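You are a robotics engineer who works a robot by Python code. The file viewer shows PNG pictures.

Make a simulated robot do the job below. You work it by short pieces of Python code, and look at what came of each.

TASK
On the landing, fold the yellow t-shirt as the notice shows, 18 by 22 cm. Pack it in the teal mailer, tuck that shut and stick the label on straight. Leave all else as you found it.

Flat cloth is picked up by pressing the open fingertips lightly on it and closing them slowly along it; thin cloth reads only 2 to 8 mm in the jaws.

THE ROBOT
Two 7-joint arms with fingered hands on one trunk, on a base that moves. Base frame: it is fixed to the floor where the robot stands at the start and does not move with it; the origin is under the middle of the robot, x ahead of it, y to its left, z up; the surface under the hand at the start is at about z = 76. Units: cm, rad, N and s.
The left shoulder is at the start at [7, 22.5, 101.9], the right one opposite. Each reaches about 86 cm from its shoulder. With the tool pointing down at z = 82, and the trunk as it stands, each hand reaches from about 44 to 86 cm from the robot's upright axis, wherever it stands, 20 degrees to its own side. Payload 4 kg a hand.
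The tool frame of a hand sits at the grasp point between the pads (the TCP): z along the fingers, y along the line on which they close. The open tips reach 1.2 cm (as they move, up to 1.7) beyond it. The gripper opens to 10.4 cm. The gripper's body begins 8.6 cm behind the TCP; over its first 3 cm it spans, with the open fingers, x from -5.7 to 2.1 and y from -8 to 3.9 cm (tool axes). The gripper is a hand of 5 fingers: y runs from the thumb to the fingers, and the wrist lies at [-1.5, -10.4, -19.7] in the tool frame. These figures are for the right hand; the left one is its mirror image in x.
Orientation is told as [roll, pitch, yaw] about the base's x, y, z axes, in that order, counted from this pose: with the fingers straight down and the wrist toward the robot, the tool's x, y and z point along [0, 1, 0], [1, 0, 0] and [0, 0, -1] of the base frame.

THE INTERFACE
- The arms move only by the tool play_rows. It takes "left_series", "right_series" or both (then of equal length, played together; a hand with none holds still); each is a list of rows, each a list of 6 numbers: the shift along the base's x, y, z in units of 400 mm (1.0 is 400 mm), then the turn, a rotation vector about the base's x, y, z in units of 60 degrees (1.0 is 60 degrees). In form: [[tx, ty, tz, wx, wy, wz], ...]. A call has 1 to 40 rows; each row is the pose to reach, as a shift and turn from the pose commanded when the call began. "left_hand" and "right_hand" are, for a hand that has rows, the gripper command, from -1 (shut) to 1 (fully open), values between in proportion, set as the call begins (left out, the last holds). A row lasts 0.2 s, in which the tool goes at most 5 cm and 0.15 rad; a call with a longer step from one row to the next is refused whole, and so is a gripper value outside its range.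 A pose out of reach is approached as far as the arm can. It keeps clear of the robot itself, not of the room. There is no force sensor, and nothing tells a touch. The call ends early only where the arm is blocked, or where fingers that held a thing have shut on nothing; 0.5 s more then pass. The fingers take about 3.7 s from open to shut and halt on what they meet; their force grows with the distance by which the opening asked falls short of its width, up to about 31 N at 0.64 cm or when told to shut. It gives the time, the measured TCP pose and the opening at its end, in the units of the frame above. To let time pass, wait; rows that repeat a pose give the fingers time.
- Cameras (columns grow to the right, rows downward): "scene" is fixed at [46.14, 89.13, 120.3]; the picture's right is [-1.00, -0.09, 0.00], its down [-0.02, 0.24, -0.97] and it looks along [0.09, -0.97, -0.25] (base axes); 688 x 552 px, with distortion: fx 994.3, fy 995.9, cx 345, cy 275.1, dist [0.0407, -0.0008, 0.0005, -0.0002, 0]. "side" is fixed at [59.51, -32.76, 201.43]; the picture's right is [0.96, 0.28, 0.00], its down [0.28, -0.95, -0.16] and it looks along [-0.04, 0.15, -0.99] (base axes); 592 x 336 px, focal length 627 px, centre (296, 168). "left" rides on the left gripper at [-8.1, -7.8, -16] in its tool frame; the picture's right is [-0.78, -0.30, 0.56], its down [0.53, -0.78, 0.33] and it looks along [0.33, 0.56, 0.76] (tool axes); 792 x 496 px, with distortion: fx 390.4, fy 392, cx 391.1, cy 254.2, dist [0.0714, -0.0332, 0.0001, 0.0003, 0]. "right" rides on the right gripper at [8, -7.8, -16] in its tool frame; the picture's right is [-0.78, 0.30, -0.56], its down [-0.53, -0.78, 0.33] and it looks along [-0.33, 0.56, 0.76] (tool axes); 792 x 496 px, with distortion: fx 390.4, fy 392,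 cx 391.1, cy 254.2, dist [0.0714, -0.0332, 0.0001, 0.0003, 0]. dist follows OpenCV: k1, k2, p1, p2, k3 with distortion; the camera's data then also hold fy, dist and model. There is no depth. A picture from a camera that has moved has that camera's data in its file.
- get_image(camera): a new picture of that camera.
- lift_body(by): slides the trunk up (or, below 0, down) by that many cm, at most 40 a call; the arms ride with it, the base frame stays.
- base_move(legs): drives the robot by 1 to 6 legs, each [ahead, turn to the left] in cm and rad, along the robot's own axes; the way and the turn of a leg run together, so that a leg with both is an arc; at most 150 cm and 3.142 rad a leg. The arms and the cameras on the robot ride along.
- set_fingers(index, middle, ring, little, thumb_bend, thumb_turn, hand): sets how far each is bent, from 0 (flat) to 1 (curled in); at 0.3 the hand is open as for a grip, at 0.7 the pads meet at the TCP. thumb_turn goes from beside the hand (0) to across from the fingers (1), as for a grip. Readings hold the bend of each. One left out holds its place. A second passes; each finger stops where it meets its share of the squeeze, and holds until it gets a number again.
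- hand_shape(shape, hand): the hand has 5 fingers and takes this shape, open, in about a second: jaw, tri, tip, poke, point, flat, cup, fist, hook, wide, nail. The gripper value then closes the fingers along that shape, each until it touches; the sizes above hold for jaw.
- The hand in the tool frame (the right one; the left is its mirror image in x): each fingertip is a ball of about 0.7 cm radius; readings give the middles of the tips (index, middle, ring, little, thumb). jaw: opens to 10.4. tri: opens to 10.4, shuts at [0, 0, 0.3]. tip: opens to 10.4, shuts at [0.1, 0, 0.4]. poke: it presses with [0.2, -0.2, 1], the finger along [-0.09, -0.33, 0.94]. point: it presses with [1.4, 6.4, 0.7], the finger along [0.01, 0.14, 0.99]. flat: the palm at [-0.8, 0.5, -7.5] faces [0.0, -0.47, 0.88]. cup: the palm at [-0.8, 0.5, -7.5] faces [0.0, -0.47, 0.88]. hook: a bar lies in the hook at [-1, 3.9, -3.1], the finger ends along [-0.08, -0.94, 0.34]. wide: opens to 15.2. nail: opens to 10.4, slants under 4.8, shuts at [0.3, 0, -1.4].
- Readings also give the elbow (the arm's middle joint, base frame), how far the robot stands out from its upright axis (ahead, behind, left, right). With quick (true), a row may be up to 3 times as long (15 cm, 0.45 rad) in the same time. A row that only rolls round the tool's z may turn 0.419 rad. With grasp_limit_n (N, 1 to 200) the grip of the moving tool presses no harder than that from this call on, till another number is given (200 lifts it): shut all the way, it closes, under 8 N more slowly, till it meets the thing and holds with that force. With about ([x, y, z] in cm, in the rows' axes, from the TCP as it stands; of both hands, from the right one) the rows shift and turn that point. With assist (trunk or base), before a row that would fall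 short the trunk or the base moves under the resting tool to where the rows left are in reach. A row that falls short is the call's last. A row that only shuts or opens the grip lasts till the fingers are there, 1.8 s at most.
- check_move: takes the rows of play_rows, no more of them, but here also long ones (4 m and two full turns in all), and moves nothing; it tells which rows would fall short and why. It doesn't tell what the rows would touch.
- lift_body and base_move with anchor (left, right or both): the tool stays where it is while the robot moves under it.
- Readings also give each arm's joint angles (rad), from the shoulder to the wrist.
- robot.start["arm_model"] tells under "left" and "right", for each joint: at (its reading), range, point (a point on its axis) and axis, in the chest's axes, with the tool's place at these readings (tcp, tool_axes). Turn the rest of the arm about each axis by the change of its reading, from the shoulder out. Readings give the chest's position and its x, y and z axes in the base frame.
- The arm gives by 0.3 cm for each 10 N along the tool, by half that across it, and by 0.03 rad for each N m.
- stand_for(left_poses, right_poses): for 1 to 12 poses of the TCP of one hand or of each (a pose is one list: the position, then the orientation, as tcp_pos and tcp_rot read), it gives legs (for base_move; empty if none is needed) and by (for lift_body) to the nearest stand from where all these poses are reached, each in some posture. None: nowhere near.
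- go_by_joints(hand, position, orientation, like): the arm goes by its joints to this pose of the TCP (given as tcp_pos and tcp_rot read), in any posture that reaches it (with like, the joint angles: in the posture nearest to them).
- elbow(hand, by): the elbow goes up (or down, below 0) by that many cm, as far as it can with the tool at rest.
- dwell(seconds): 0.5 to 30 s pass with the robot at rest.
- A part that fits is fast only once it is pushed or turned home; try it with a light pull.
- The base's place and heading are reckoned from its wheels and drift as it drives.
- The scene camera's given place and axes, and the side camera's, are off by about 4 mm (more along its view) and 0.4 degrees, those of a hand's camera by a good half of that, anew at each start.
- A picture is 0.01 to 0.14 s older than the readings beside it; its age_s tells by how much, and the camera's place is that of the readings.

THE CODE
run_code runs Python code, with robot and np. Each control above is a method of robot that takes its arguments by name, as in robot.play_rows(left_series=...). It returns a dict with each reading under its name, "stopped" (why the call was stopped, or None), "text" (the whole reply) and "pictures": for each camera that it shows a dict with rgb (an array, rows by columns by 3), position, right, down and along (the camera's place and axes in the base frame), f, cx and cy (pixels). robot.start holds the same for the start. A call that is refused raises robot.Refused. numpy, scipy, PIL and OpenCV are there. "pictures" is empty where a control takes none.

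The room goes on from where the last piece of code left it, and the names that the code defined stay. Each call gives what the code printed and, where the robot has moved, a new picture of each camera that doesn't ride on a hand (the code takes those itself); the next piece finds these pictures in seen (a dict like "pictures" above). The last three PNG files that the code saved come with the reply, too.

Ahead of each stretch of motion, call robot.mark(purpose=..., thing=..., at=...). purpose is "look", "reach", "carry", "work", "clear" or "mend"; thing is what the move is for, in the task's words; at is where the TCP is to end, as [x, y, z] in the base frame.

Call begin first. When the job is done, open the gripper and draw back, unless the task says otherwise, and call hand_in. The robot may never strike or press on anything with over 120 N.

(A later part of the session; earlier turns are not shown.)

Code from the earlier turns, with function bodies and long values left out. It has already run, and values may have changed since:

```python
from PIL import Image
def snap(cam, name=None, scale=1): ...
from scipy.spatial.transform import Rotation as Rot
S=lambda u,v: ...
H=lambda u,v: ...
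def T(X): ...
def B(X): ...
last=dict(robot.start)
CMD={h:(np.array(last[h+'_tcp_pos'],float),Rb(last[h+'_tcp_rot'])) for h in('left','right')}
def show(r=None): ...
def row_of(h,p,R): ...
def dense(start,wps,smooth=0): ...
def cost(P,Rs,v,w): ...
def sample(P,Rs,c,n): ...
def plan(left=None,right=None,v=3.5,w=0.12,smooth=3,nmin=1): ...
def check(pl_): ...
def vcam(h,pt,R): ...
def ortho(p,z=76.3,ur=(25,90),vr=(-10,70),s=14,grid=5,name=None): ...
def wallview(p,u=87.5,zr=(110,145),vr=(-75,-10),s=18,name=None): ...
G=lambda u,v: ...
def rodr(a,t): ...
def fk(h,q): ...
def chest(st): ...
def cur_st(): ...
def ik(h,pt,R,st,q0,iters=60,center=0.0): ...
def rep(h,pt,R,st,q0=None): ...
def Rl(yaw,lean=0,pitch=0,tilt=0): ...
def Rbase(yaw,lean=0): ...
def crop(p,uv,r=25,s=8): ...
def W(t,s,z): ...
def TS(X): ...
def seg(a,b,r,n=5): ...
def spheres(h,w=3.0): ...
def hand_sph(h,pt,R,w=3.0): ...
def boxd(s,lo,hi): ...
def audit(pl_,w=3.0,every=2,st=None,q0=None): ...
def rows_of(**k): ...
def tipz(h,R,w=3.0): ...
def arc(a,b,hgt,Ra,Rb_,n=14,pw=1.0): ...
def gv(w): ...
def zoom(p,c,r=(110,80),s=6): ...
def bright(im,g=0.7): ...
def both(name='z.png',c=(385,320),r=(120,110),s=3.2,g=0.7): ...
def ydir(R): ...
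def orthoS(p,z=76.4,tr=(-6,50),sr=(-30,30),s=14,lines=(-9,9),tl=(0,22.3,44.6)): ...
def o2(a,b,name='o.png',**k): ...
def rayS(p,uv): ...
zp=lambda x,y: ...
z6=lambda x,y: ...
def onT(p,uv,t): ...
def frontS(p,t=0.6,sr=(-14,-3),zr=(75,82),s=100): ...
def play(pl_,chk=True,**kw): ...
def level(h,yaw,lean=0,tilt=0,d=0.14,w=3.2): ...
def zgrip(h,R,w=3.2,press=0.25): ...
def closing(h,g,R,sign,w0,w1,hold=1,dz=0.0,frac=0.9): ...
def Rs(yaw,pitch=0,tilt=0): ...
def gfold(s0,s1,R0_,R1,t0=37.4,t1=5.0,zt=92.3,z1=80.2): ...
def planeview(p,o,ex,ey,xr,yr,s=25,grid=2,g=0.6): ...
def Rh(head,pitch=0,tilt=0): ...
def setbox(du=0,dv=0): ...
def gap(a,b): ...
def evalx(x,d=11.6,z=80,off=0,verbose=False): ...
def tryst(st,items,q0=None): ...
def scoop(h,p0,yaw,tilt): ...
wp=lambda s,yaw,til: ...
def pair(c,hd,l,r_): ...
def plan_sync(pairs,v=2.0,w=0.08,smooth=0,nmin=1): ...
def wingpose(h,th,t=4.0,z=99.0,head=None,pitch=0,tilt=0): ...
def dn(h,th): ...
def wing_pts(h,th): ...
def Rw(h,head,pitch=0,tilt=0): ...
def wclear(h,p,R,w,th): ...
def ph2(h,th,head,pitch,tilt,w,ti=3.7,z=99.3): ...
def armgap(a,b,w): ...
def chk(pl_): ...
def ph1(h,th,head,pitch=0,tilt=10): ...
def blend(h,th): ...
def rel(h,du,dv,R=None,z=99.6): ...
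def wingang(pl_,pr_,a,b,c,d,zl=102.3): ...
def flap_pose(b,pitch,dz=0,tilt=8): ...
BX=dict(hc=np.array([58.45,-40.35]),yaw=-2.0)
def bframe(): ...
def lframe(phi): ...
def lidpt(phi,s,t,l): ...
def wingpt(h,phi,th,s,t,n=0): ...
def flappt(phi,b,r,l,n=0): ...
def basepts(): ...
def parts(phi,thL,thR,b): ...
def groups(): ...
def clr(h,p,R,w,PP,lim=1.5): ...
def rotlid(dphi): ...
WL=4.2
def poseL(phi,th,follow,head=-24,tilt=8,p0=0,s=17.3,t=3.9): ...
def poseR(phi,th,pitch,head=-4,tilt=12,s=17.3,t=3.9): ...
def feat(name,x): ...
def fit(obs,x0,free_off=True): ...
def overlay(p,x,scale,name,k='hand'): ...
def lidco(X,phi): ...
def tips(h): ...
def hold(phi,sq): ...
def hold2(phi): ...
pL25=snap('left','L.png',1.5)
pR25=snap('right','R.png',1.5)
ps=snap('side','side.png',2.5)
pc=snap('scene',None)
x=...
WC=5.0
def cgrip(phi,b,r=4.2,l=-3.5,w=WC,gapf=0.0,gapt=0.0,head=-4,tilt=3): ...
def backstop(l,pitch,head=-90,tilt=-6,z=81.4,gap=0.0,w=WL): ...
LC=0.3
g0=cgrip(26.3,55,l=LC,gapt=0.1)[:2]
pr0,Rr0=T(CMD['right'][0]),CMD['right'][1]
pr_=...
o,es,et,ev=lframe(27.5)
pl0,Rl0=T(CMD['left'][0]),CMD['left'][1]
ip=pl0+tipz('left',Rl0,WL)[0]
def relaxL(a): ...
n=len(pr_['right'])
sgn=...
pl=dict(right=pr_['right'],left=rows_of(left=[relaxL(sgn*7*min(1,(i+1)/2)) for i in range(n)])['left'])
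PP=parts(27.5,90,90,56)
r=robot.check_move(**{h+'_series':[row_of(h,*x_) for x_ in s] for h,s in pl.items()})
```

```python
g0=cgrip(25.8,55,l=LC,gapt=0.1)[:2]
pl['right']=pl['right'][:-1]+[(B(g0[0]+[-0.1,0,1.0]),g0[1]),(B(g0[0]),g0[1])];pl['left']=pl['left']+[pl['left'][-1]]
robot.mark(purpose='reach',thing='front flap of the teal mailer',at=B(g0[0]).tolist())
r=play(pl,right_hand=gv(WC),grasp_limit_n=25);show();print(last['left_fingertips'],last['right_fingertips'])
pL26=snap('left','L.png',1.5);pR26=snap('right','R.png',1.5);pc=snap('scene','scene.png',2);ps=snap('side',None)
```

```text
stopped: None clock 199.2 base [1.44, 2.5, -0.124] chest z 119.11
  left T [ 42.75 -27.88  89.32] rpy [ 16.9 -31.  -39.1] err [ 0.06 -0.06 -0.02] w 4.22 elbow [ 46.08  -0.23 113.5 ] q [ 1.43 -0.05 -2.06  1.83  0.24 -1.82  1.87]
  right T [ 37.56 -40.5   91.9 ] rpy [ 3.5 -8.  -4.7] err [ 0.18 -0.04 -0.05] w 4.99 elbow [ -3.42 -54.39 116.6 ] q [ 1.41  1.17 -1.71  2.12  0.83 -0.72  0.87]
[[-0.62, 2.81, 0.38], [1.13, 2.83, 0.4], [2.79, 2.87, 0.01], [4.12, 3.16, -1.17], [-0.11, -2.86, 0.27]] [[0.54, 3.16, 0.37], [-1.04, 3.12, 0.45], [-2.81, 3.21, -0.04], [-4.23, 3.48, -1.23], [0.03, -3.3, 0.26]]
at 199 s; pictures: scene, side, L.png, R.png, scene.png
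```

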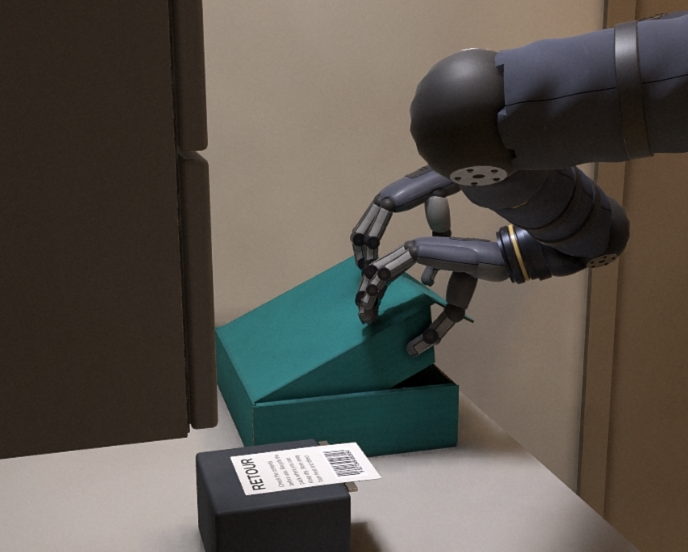

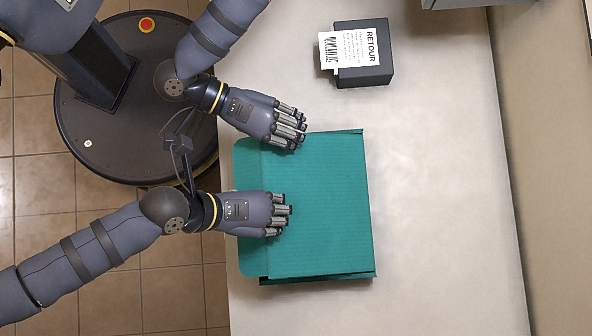

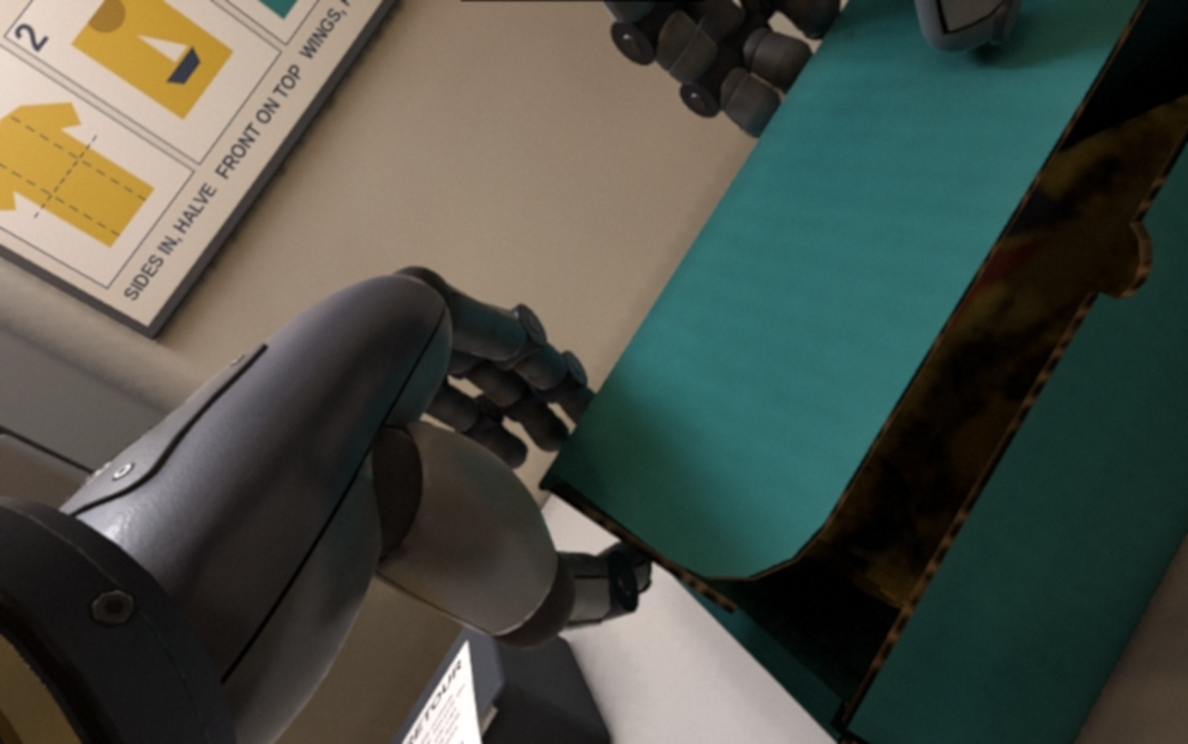

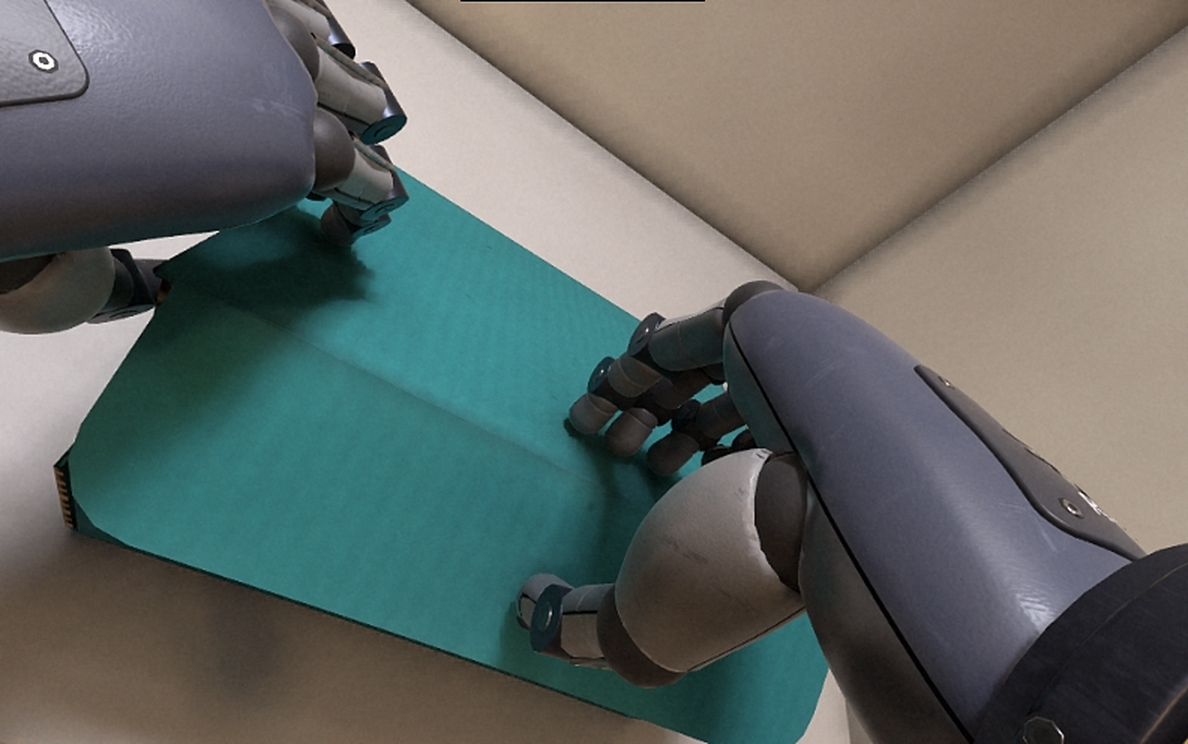

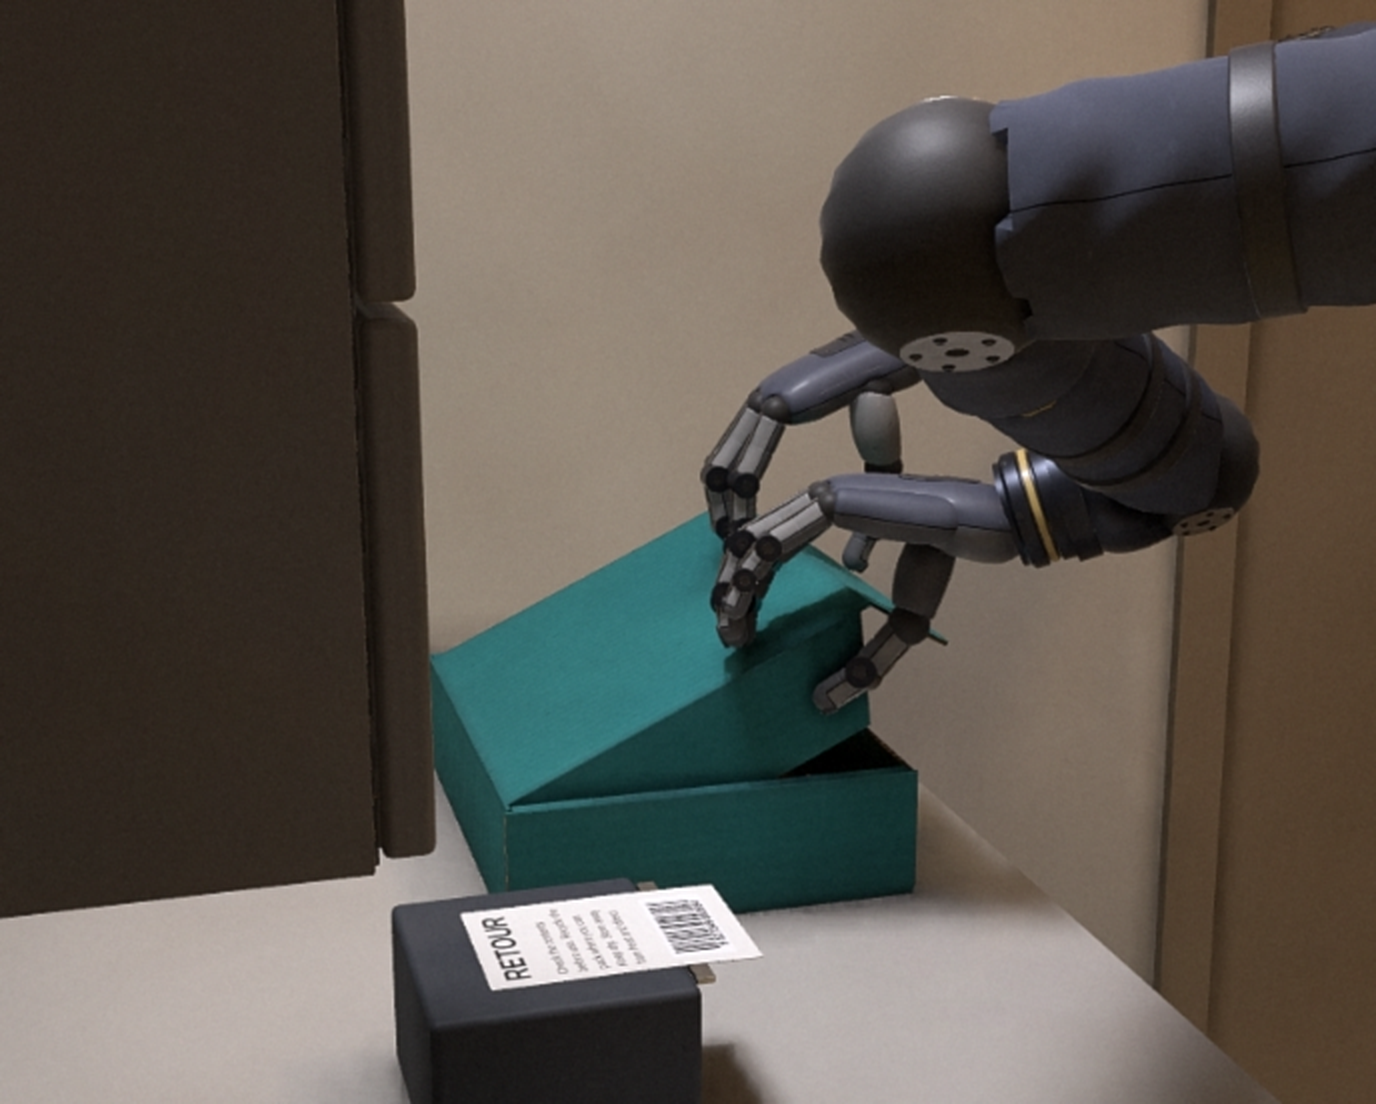

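```python
pl0,Rl0=T(CMD['left'][0]),CMD['left'][1]
bs_=backstop(3.3,16,head=-88,gap=0.25)
pl=plan(left=[(pl0+[0.2,1.6,1.6],Rl0),([49,-26,91.5],Rh(-52,28,-2)),([58.5,-30,88.5],Rh(-78,19,-6)),(bs_[0]+[1.0,0.3,3.0],bs_[1]),bs_],v=3.0,w=0.13,smooth=0.7)
PP=parts(25.3,87,87,56)
for i,(p,R) in enumerate(pl['left']):
    print(i,T(p).round(1),clr('left',T(p),R,WL,PP,1.2),'| gap %.1f'%armgap((T(p),R),(T(CMD['right'][0]),CMD['right'][1]),5))
audit(pl,w=4.2,every=1);r=robot.check_move(**{h+'_series':[row_of(h,*x_) for x_ in s] for h,s in pl.items()});print(r['text'].split('\n')[0])
```

```text
0 [ 43.3 -26.2  91. ]  | gap 6.7
1 [ 44.9 -26.2  91.1]  | gap 6.6
2 [ 46.5 -26.1  91.3]  | gap 7.6
3 [ 48.  -26.   91.4]  | gap 9.6
4 [ 49.9 -26.4  91.2]  | gap 11.9
5 [ 52.3 -27.4  90.5]  | gap 13.4
6 [ 54.6 -28.4  89.7]  | gap 14.4
7 [ 57.  -29.3  89. ]  | gap 15.7
8 [ 58.8 -30.7  87.8]  | gap 16.8
9 [ 59.8 -32.6  85.8]  | gap 17.0
10 [ 60.5 -34.3  83.7]  | gap 17.4
11 [ 59.7 -34.6  80.9] idx-lid 0.4, th-lid 0.8, idx-base 0.3, th-base 0.7 | gap 17.3
  left {'err': 0.0, 'margin': 0.13, 'low': 79.14, 'letter': 4.27, 'disp': 8.57, 'lid': -1.7, 'front': 6.83, 'wL': 1.08, 'wR': 14.86, 'wall': 33.75}
  between arms 6.6, rows 12
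every row is in reach
at 199 s; pictures: scene, side
```

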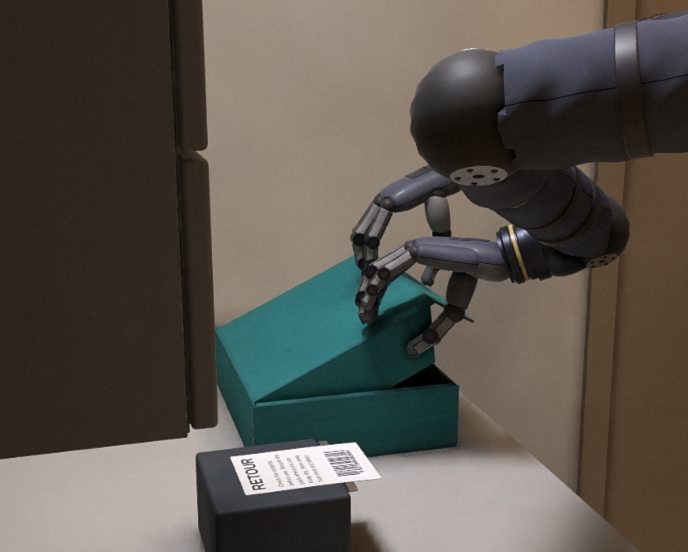

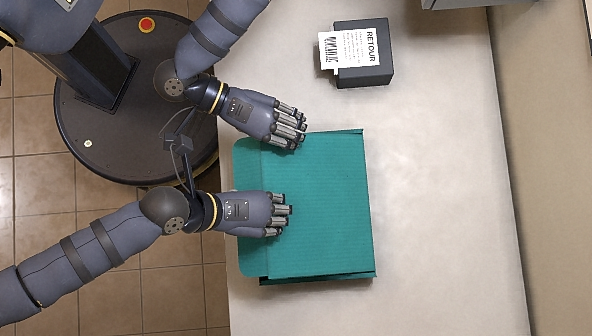

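```python
bs_=backstop(3.3,14,head=-86,tilt=-3,gap=0.3)
pl=plan(left=[(pl0+[0.2,1.6,1.6],Rl0),([49,-26,91.5],Rh(-52,27,0)),([58.0,-31,88.3],Rh(-75,17,-3)),(bs_[0]+[1.0,0.2,2.8],bs_[1]),(bs_[0]+[0.5,0,0.8],bs_[1]),bs_],v=2.8,w=0.13,smooth=0.7)
print([clr('left',T(p),R,WL,PP,1.0) for p,R in pl['left']])
audit(pl,w=4.2,every=1)
robot.mark(purpose='reach',thing='back wall of the teal mailer',at=B(bs_[0]).tolist())
r=play(pl);show()
pL27=snap('left','L.png',1.5);pR27=snap('right',None);pc=snap('scene','scene.png',2);ps=snap('side','side.png',2.5)
```

```text
['', '', '', '', '', '', '', '', '', '', '', 'idx-lid 0.4, th-lid 0.6, idx-base 0.3, th-base 0.5']
  left {'err': 0.0, 'margin': 0.17, 'low': 79.36, 'letter': 5.4, 'disp': 9.27, 'lid': -2.75, 'front': 6.77, 'wL': 1.21, 'wR': 14.7, 'wall': 33.62}
  between arms 6.5, rows 12
stopped: None clock 202.1 base [1.44, 2.5, -0.124] chest z 119.21
  left T [ 59.67 -34.64  81.03] rpy [ -3.  -14.2 -86.8] err [ 0.07 -0.04 -0.03] w 4.22 elbow [ 48.26   3.21 113.9 ] q [ 1.45  0.06 -2.29  0.79  0.11  0.37  1.73]
  right T [ 37.54 -40.48  91.94] rpy [ 3.5 -8.  -4.7] err [ 0.15 -0.02 -0.01] w 4.87 elbow [ -3.42 -54.39 116.6 ] q [ 1.41  1.18 -1.71  2.12  0.83 -0.72  0.87]
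at 202 s; pictures: scene, side, L.png, scene.png, side.png
```

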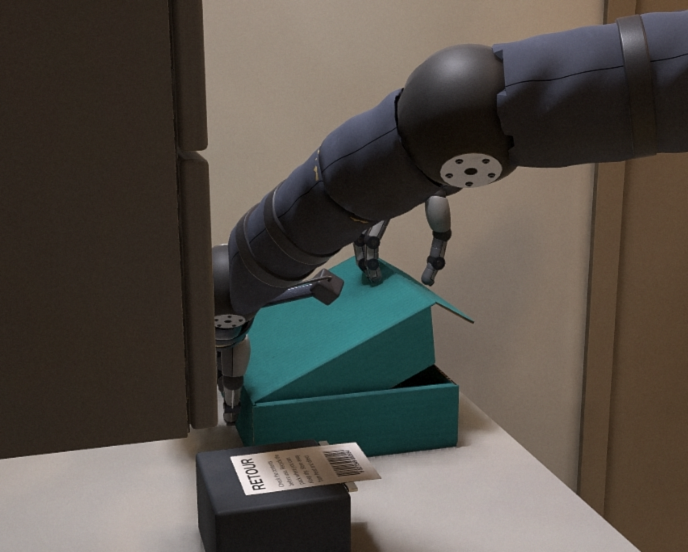

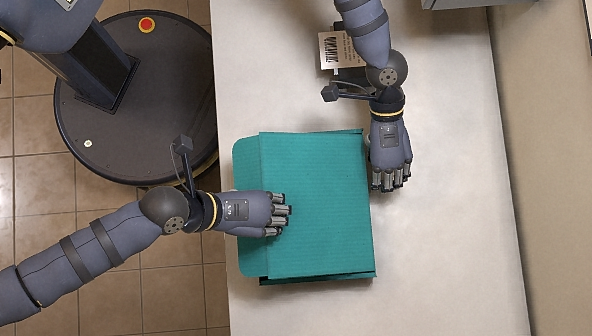

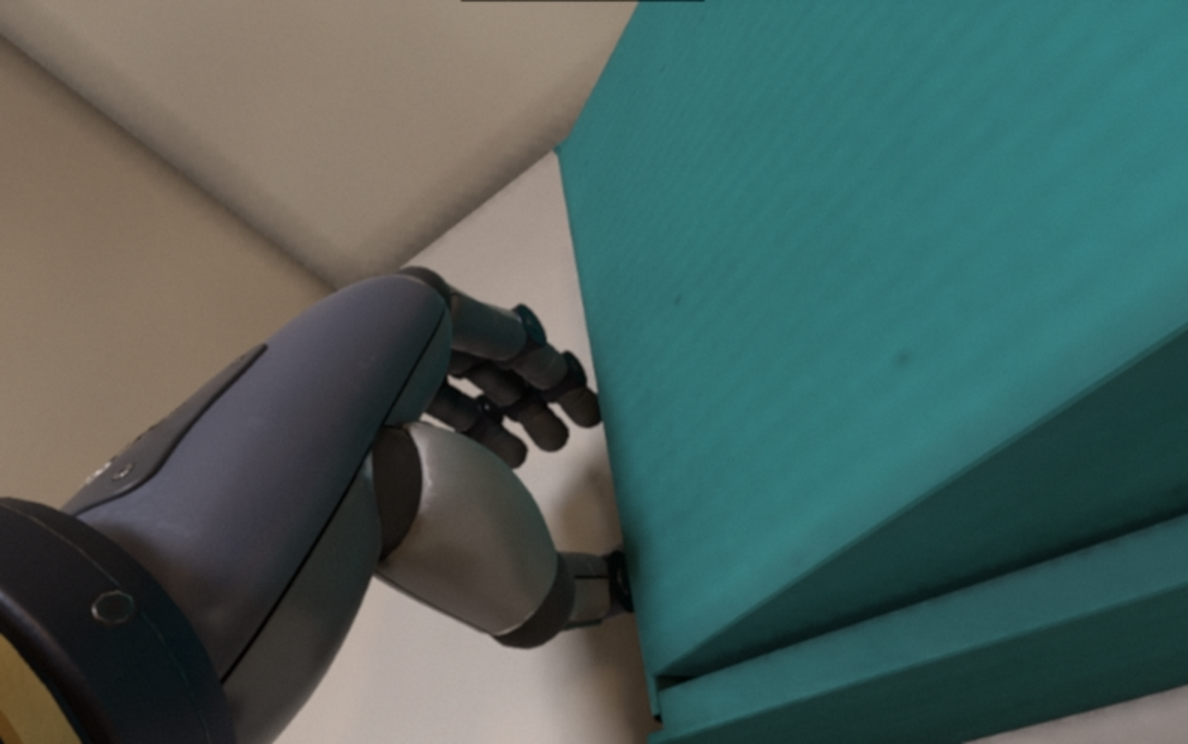

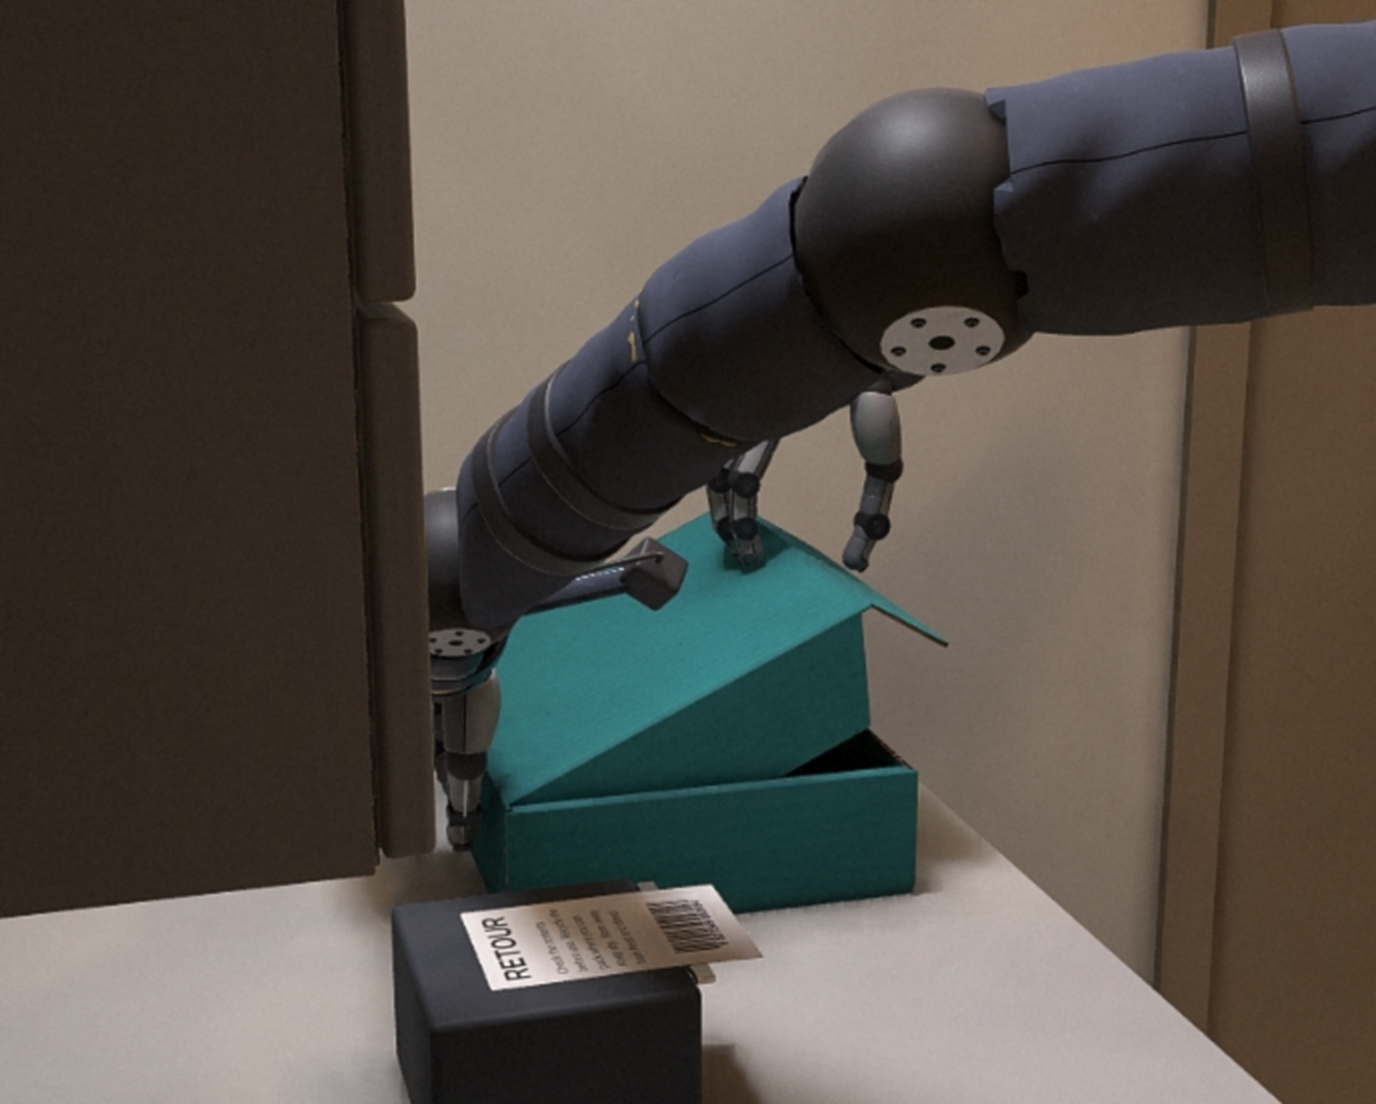

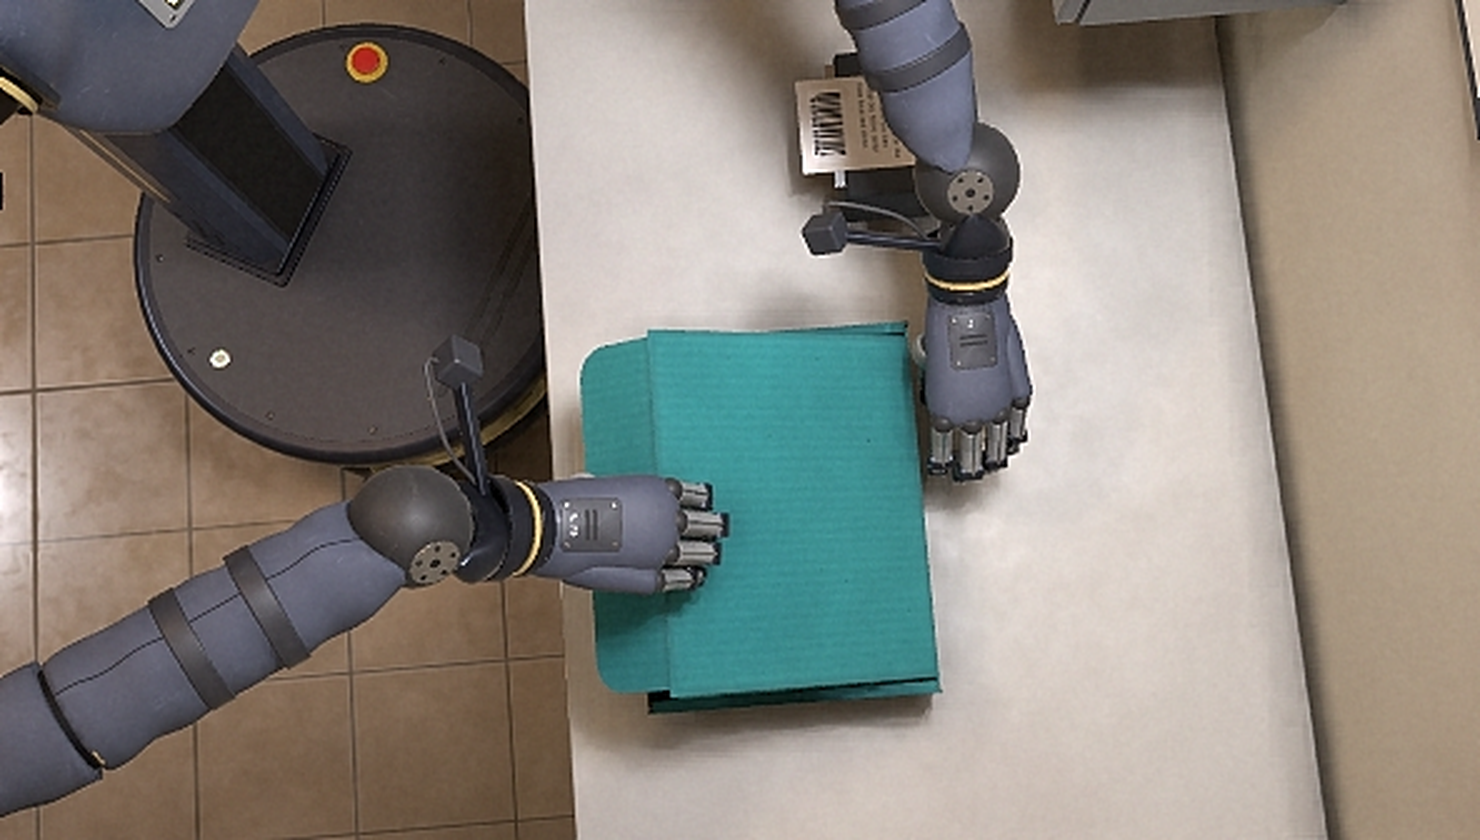

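```python
BX['hc']=np.array([58.1,-40.76])
seq=[(25.6,61),(25.3,69),(25,77),(24.7,85),(24.3,93),(24,101),(23.5,108)]
pb=T(CMD['left'][0])
pl=rows_of(right=[cgrip(p,b,l=LC)[:2] for p,b in seq],left=[(pb+np.array([-0.45,0,0])*min(1,(i+1)/3),CMD['left'][1]) for i in range(len(seq))])
robot.mark(purpose='work',thing='front flap of the teal mailer',at=pl['right'][-1][0].tolist())
r=play(pl);show();print(last['left_fingertips'],last['right_fingertips'])
pL28=snap('left',None);pR28=snap('right','R.png',1.5);pc=snap('scene','scene.png',2);ps=snap('side','side.png',2.5)
```

```text
stopped: None clock 203.9 base [1.44, 2.5, -0.124] chest z 119.19
  left T [ 59.31 -34.62  81.13] rpy [ -2.9 -14.2 -86.7] err [ 0.17 -0.01  0.07] w 4.22 elbow [ 48.51   3.87 113.7 ] q [ 1.44  0.09 -2.24  0.82 -0.01  0.35  1.8 ]
  right T [ 39.48 -40.5   89.2 ] rpy [  5.3 -27.   -5.1] err [-0.07 -0.02 -0.03] w 5.21 elbow [ -6.13 -53.35 111.7 ] q [ 0.99  1.2  -1.5   2.09 -0.   -0.45  1.41]
[[-0.62, 2.81, 0.38], [1.13, 2.83, 0.4], [2.79, 2.87, 0.01], [4.12, 3.16, -1.17], [-0.05, -2.88, 0.36]] [[0.54, 3.16, 0.37], [-1.14, 3.25, 0.44], [-2.81, 3.21, -0.04], [-4.23, 3.48, -1.23], [-0.14, -3.52, 0.37]]
at 204 s; pictures: scene, side, R.png, scene.png, side.png
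```

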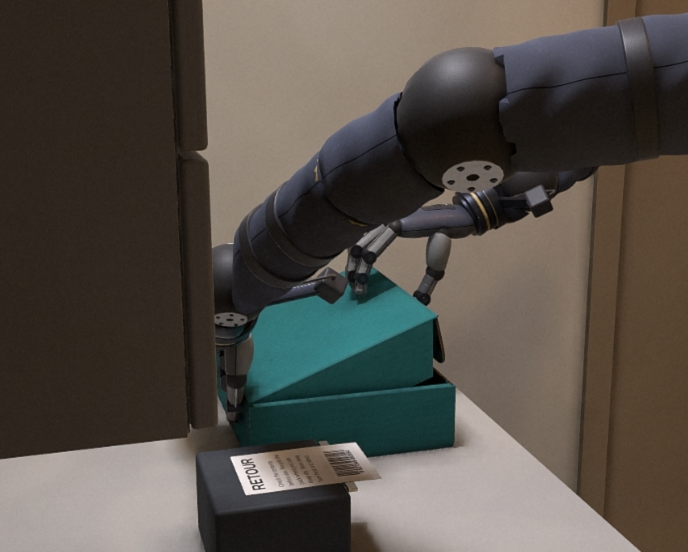

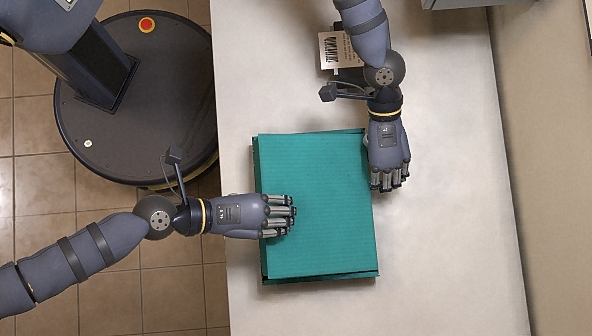

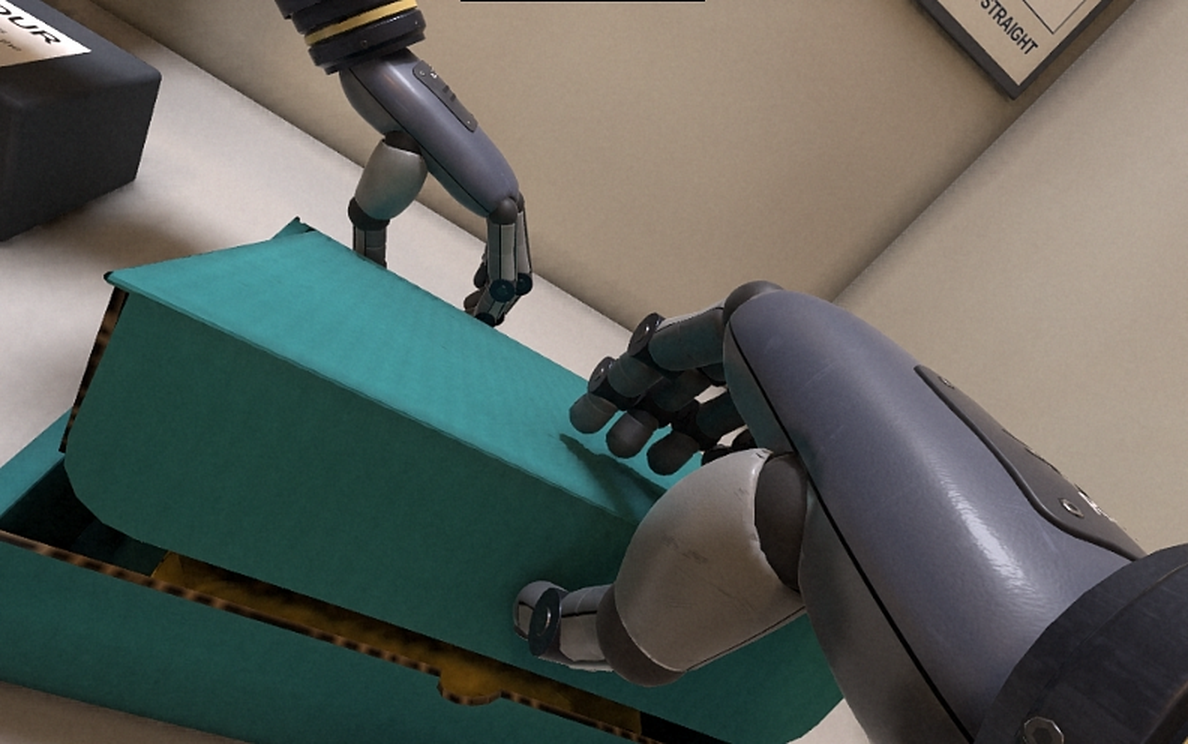

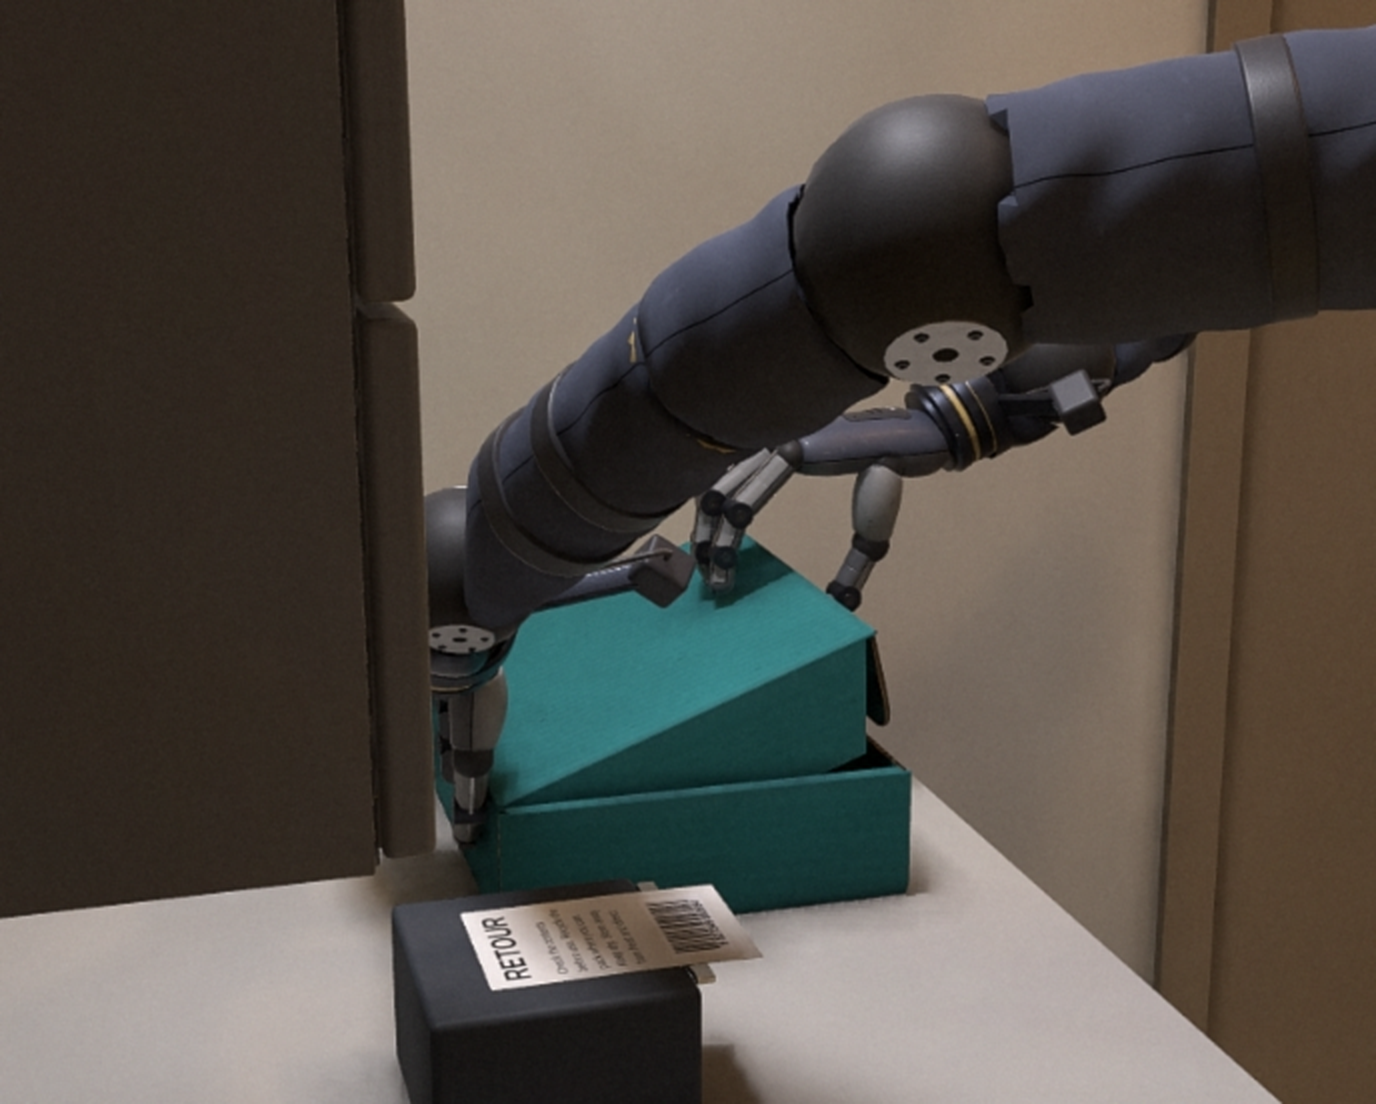

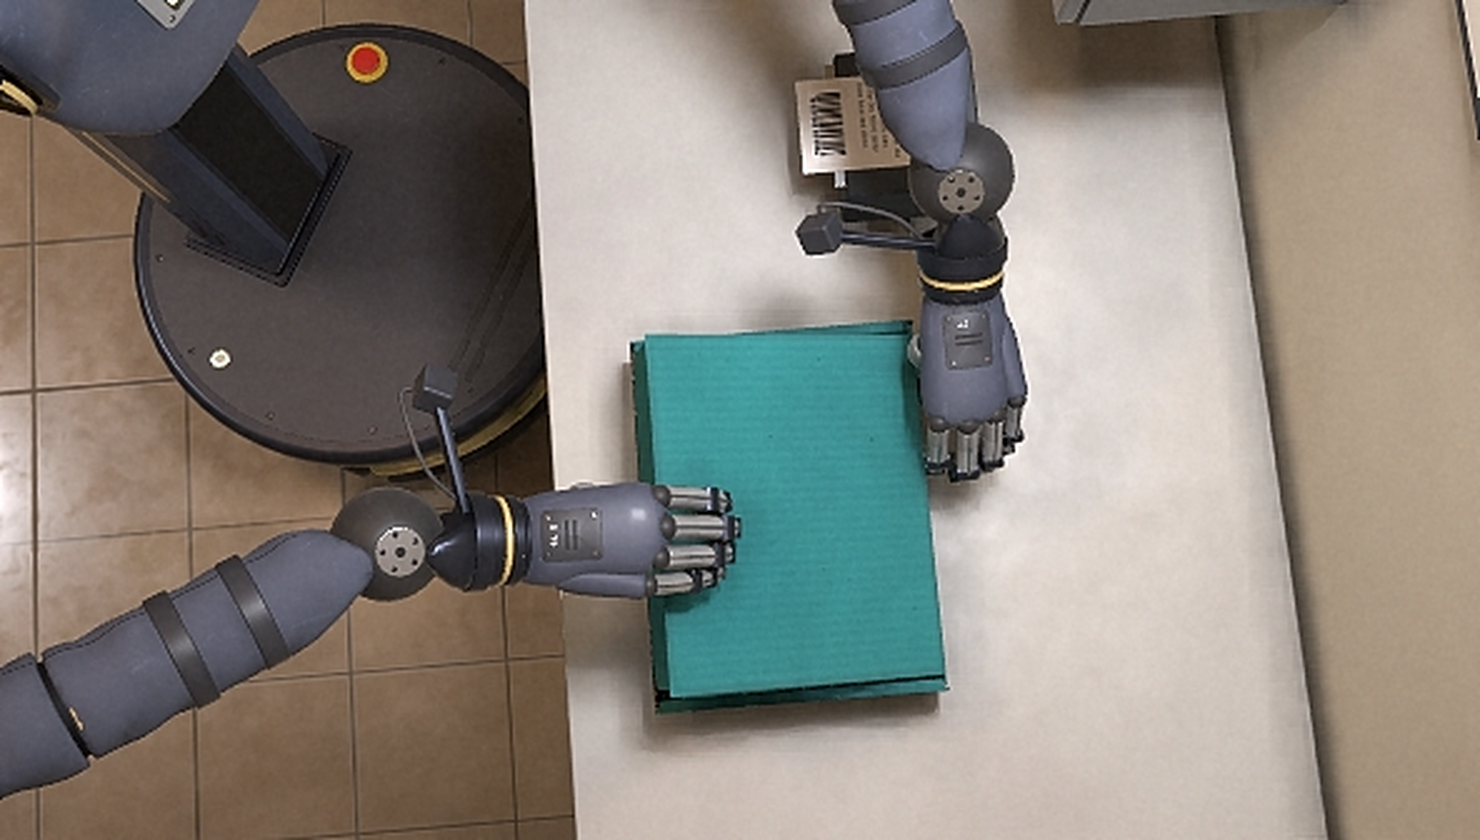

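```python
pR29=snap('right','R29.png',1.5)
pL29=snap('left','L29.png',1.5)
pc=snap('scene','c29.png',2)
```

```text
at 204 s; pictures: R29.png, L29.png, c29.png
```

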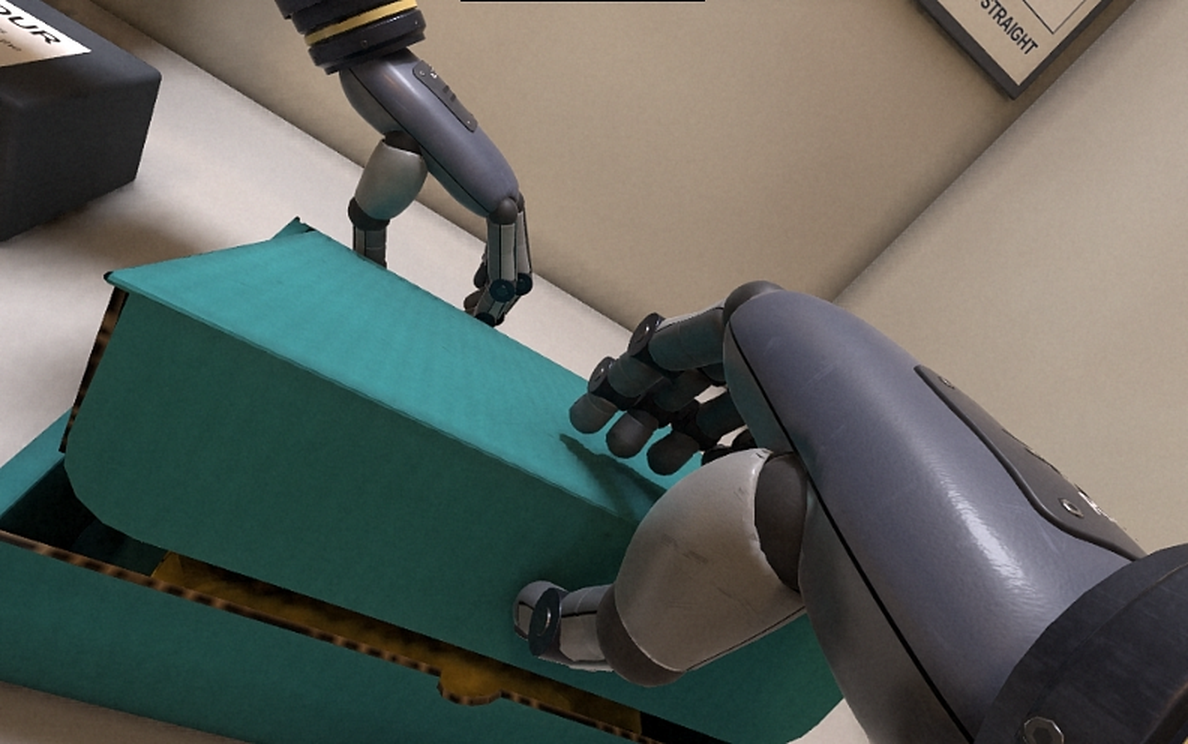

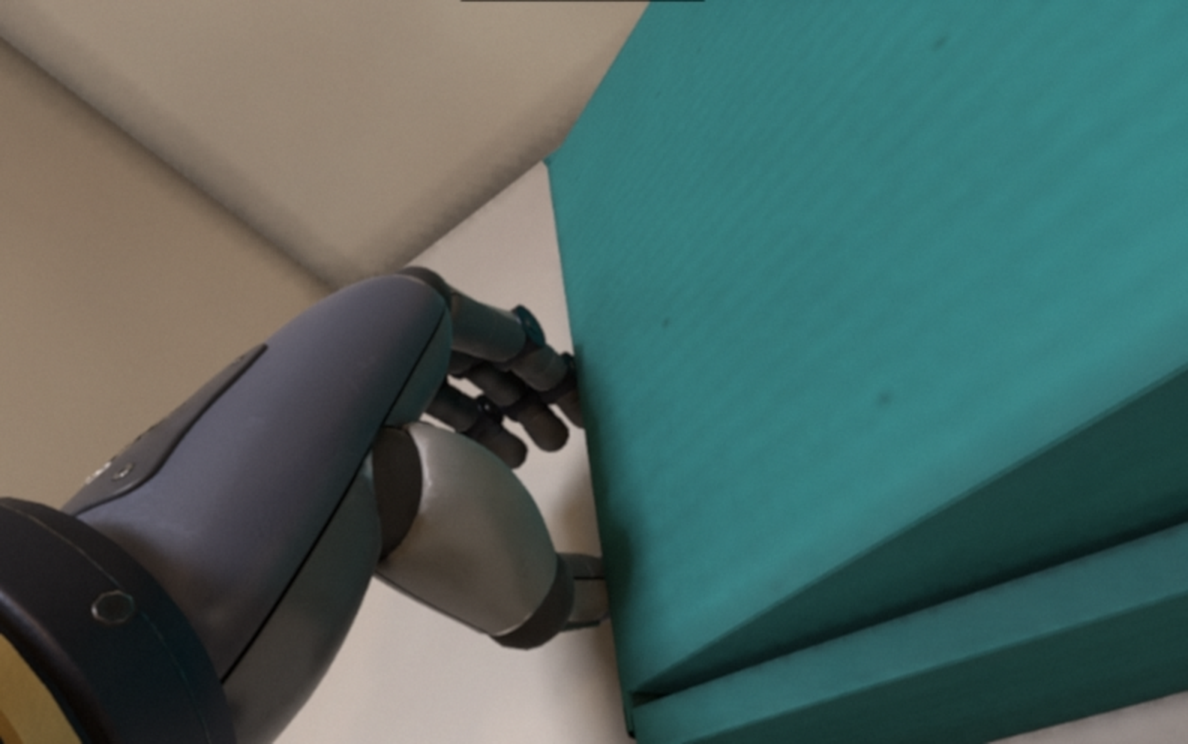

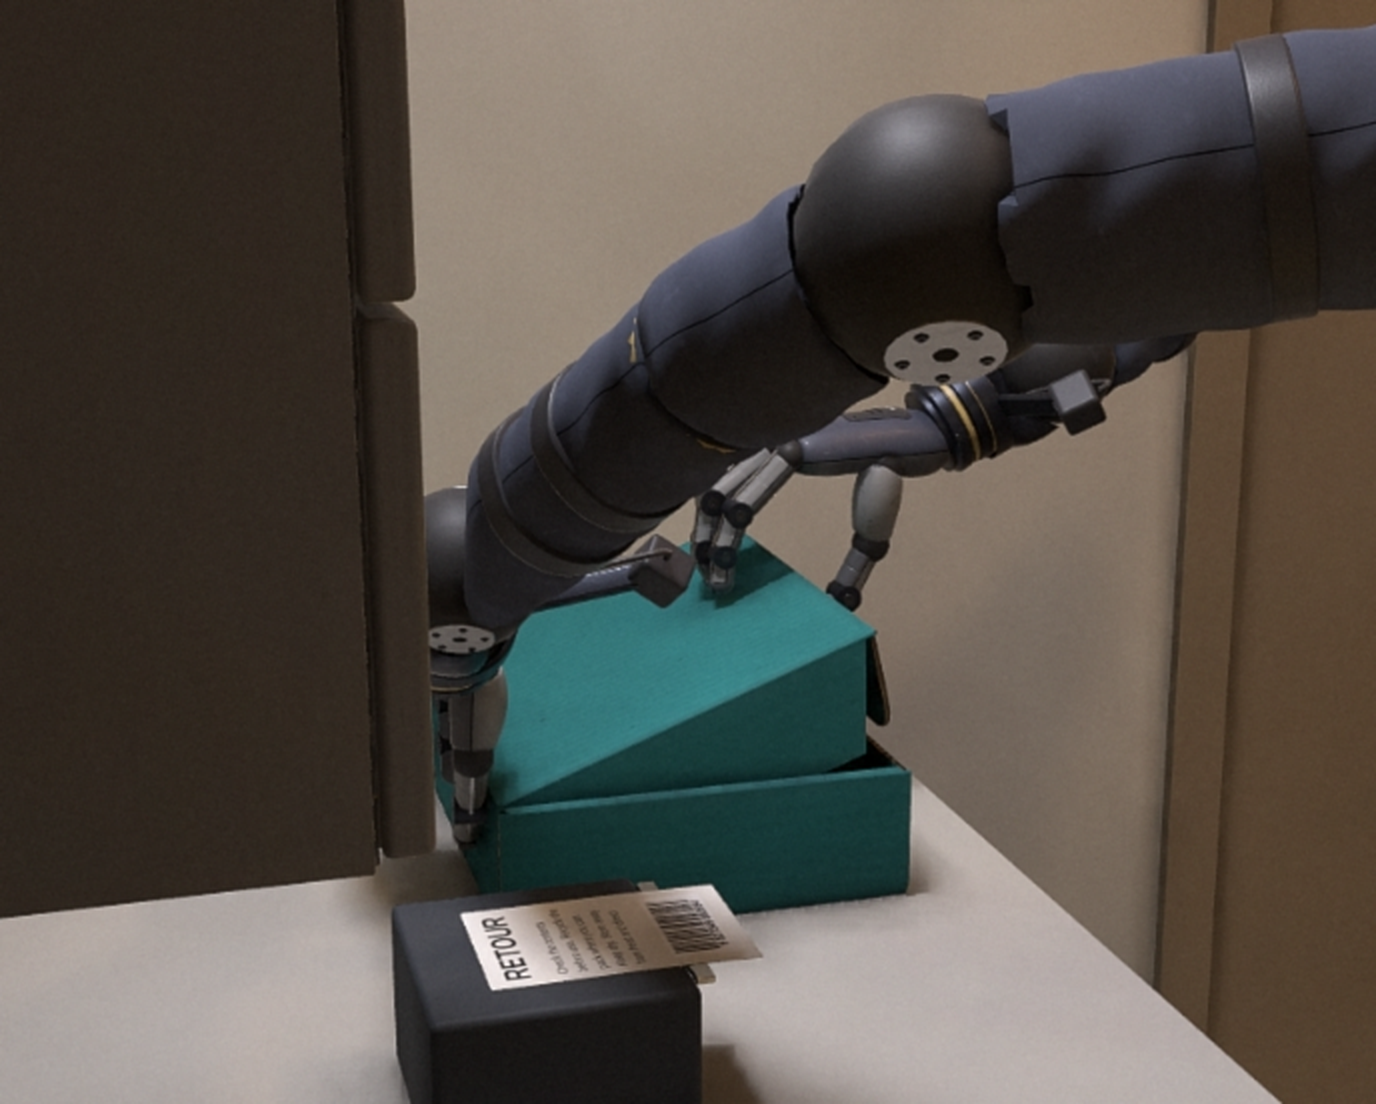

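```python
ps=snap('side','s29.png',2.5)
Image.fromarray(bright(zoom(pc,(420,350),(60,50),10),0.7)).save('cz.png')
Image.fromarray(bright(zoom(pR29,(100,290),(110,130),4),0.6)).save('Rz.png')
show()
```

```text
stopped: None clock 203.9 base [1.44, 2.5, -0.124] chest z 119.19
  left T [ 59.31 -34.62  81.13] rpy [ -2.9 -14.2 -86.7] err [ 0.17 -0.01  0.07] w 4.22 elbow [ 48.51   3.87 113.7 ] q [ 1.44  0.09 -2.24  0.82 -0.01  0.35  1.8 ]
  right T [ 39.48 -40.5   89.2 ] rpy [  5.3 -27.   -5.1] err [-0.07 -0.02 -0.03] w 5.21 elbow [ -6.13 -53.35 111.7 ] q [ 0.99  1.2  -1.5   2.09 -0.   -0.45  1.41]
at 204 s; pictures: s29.png, cz.png, Rz.png
```

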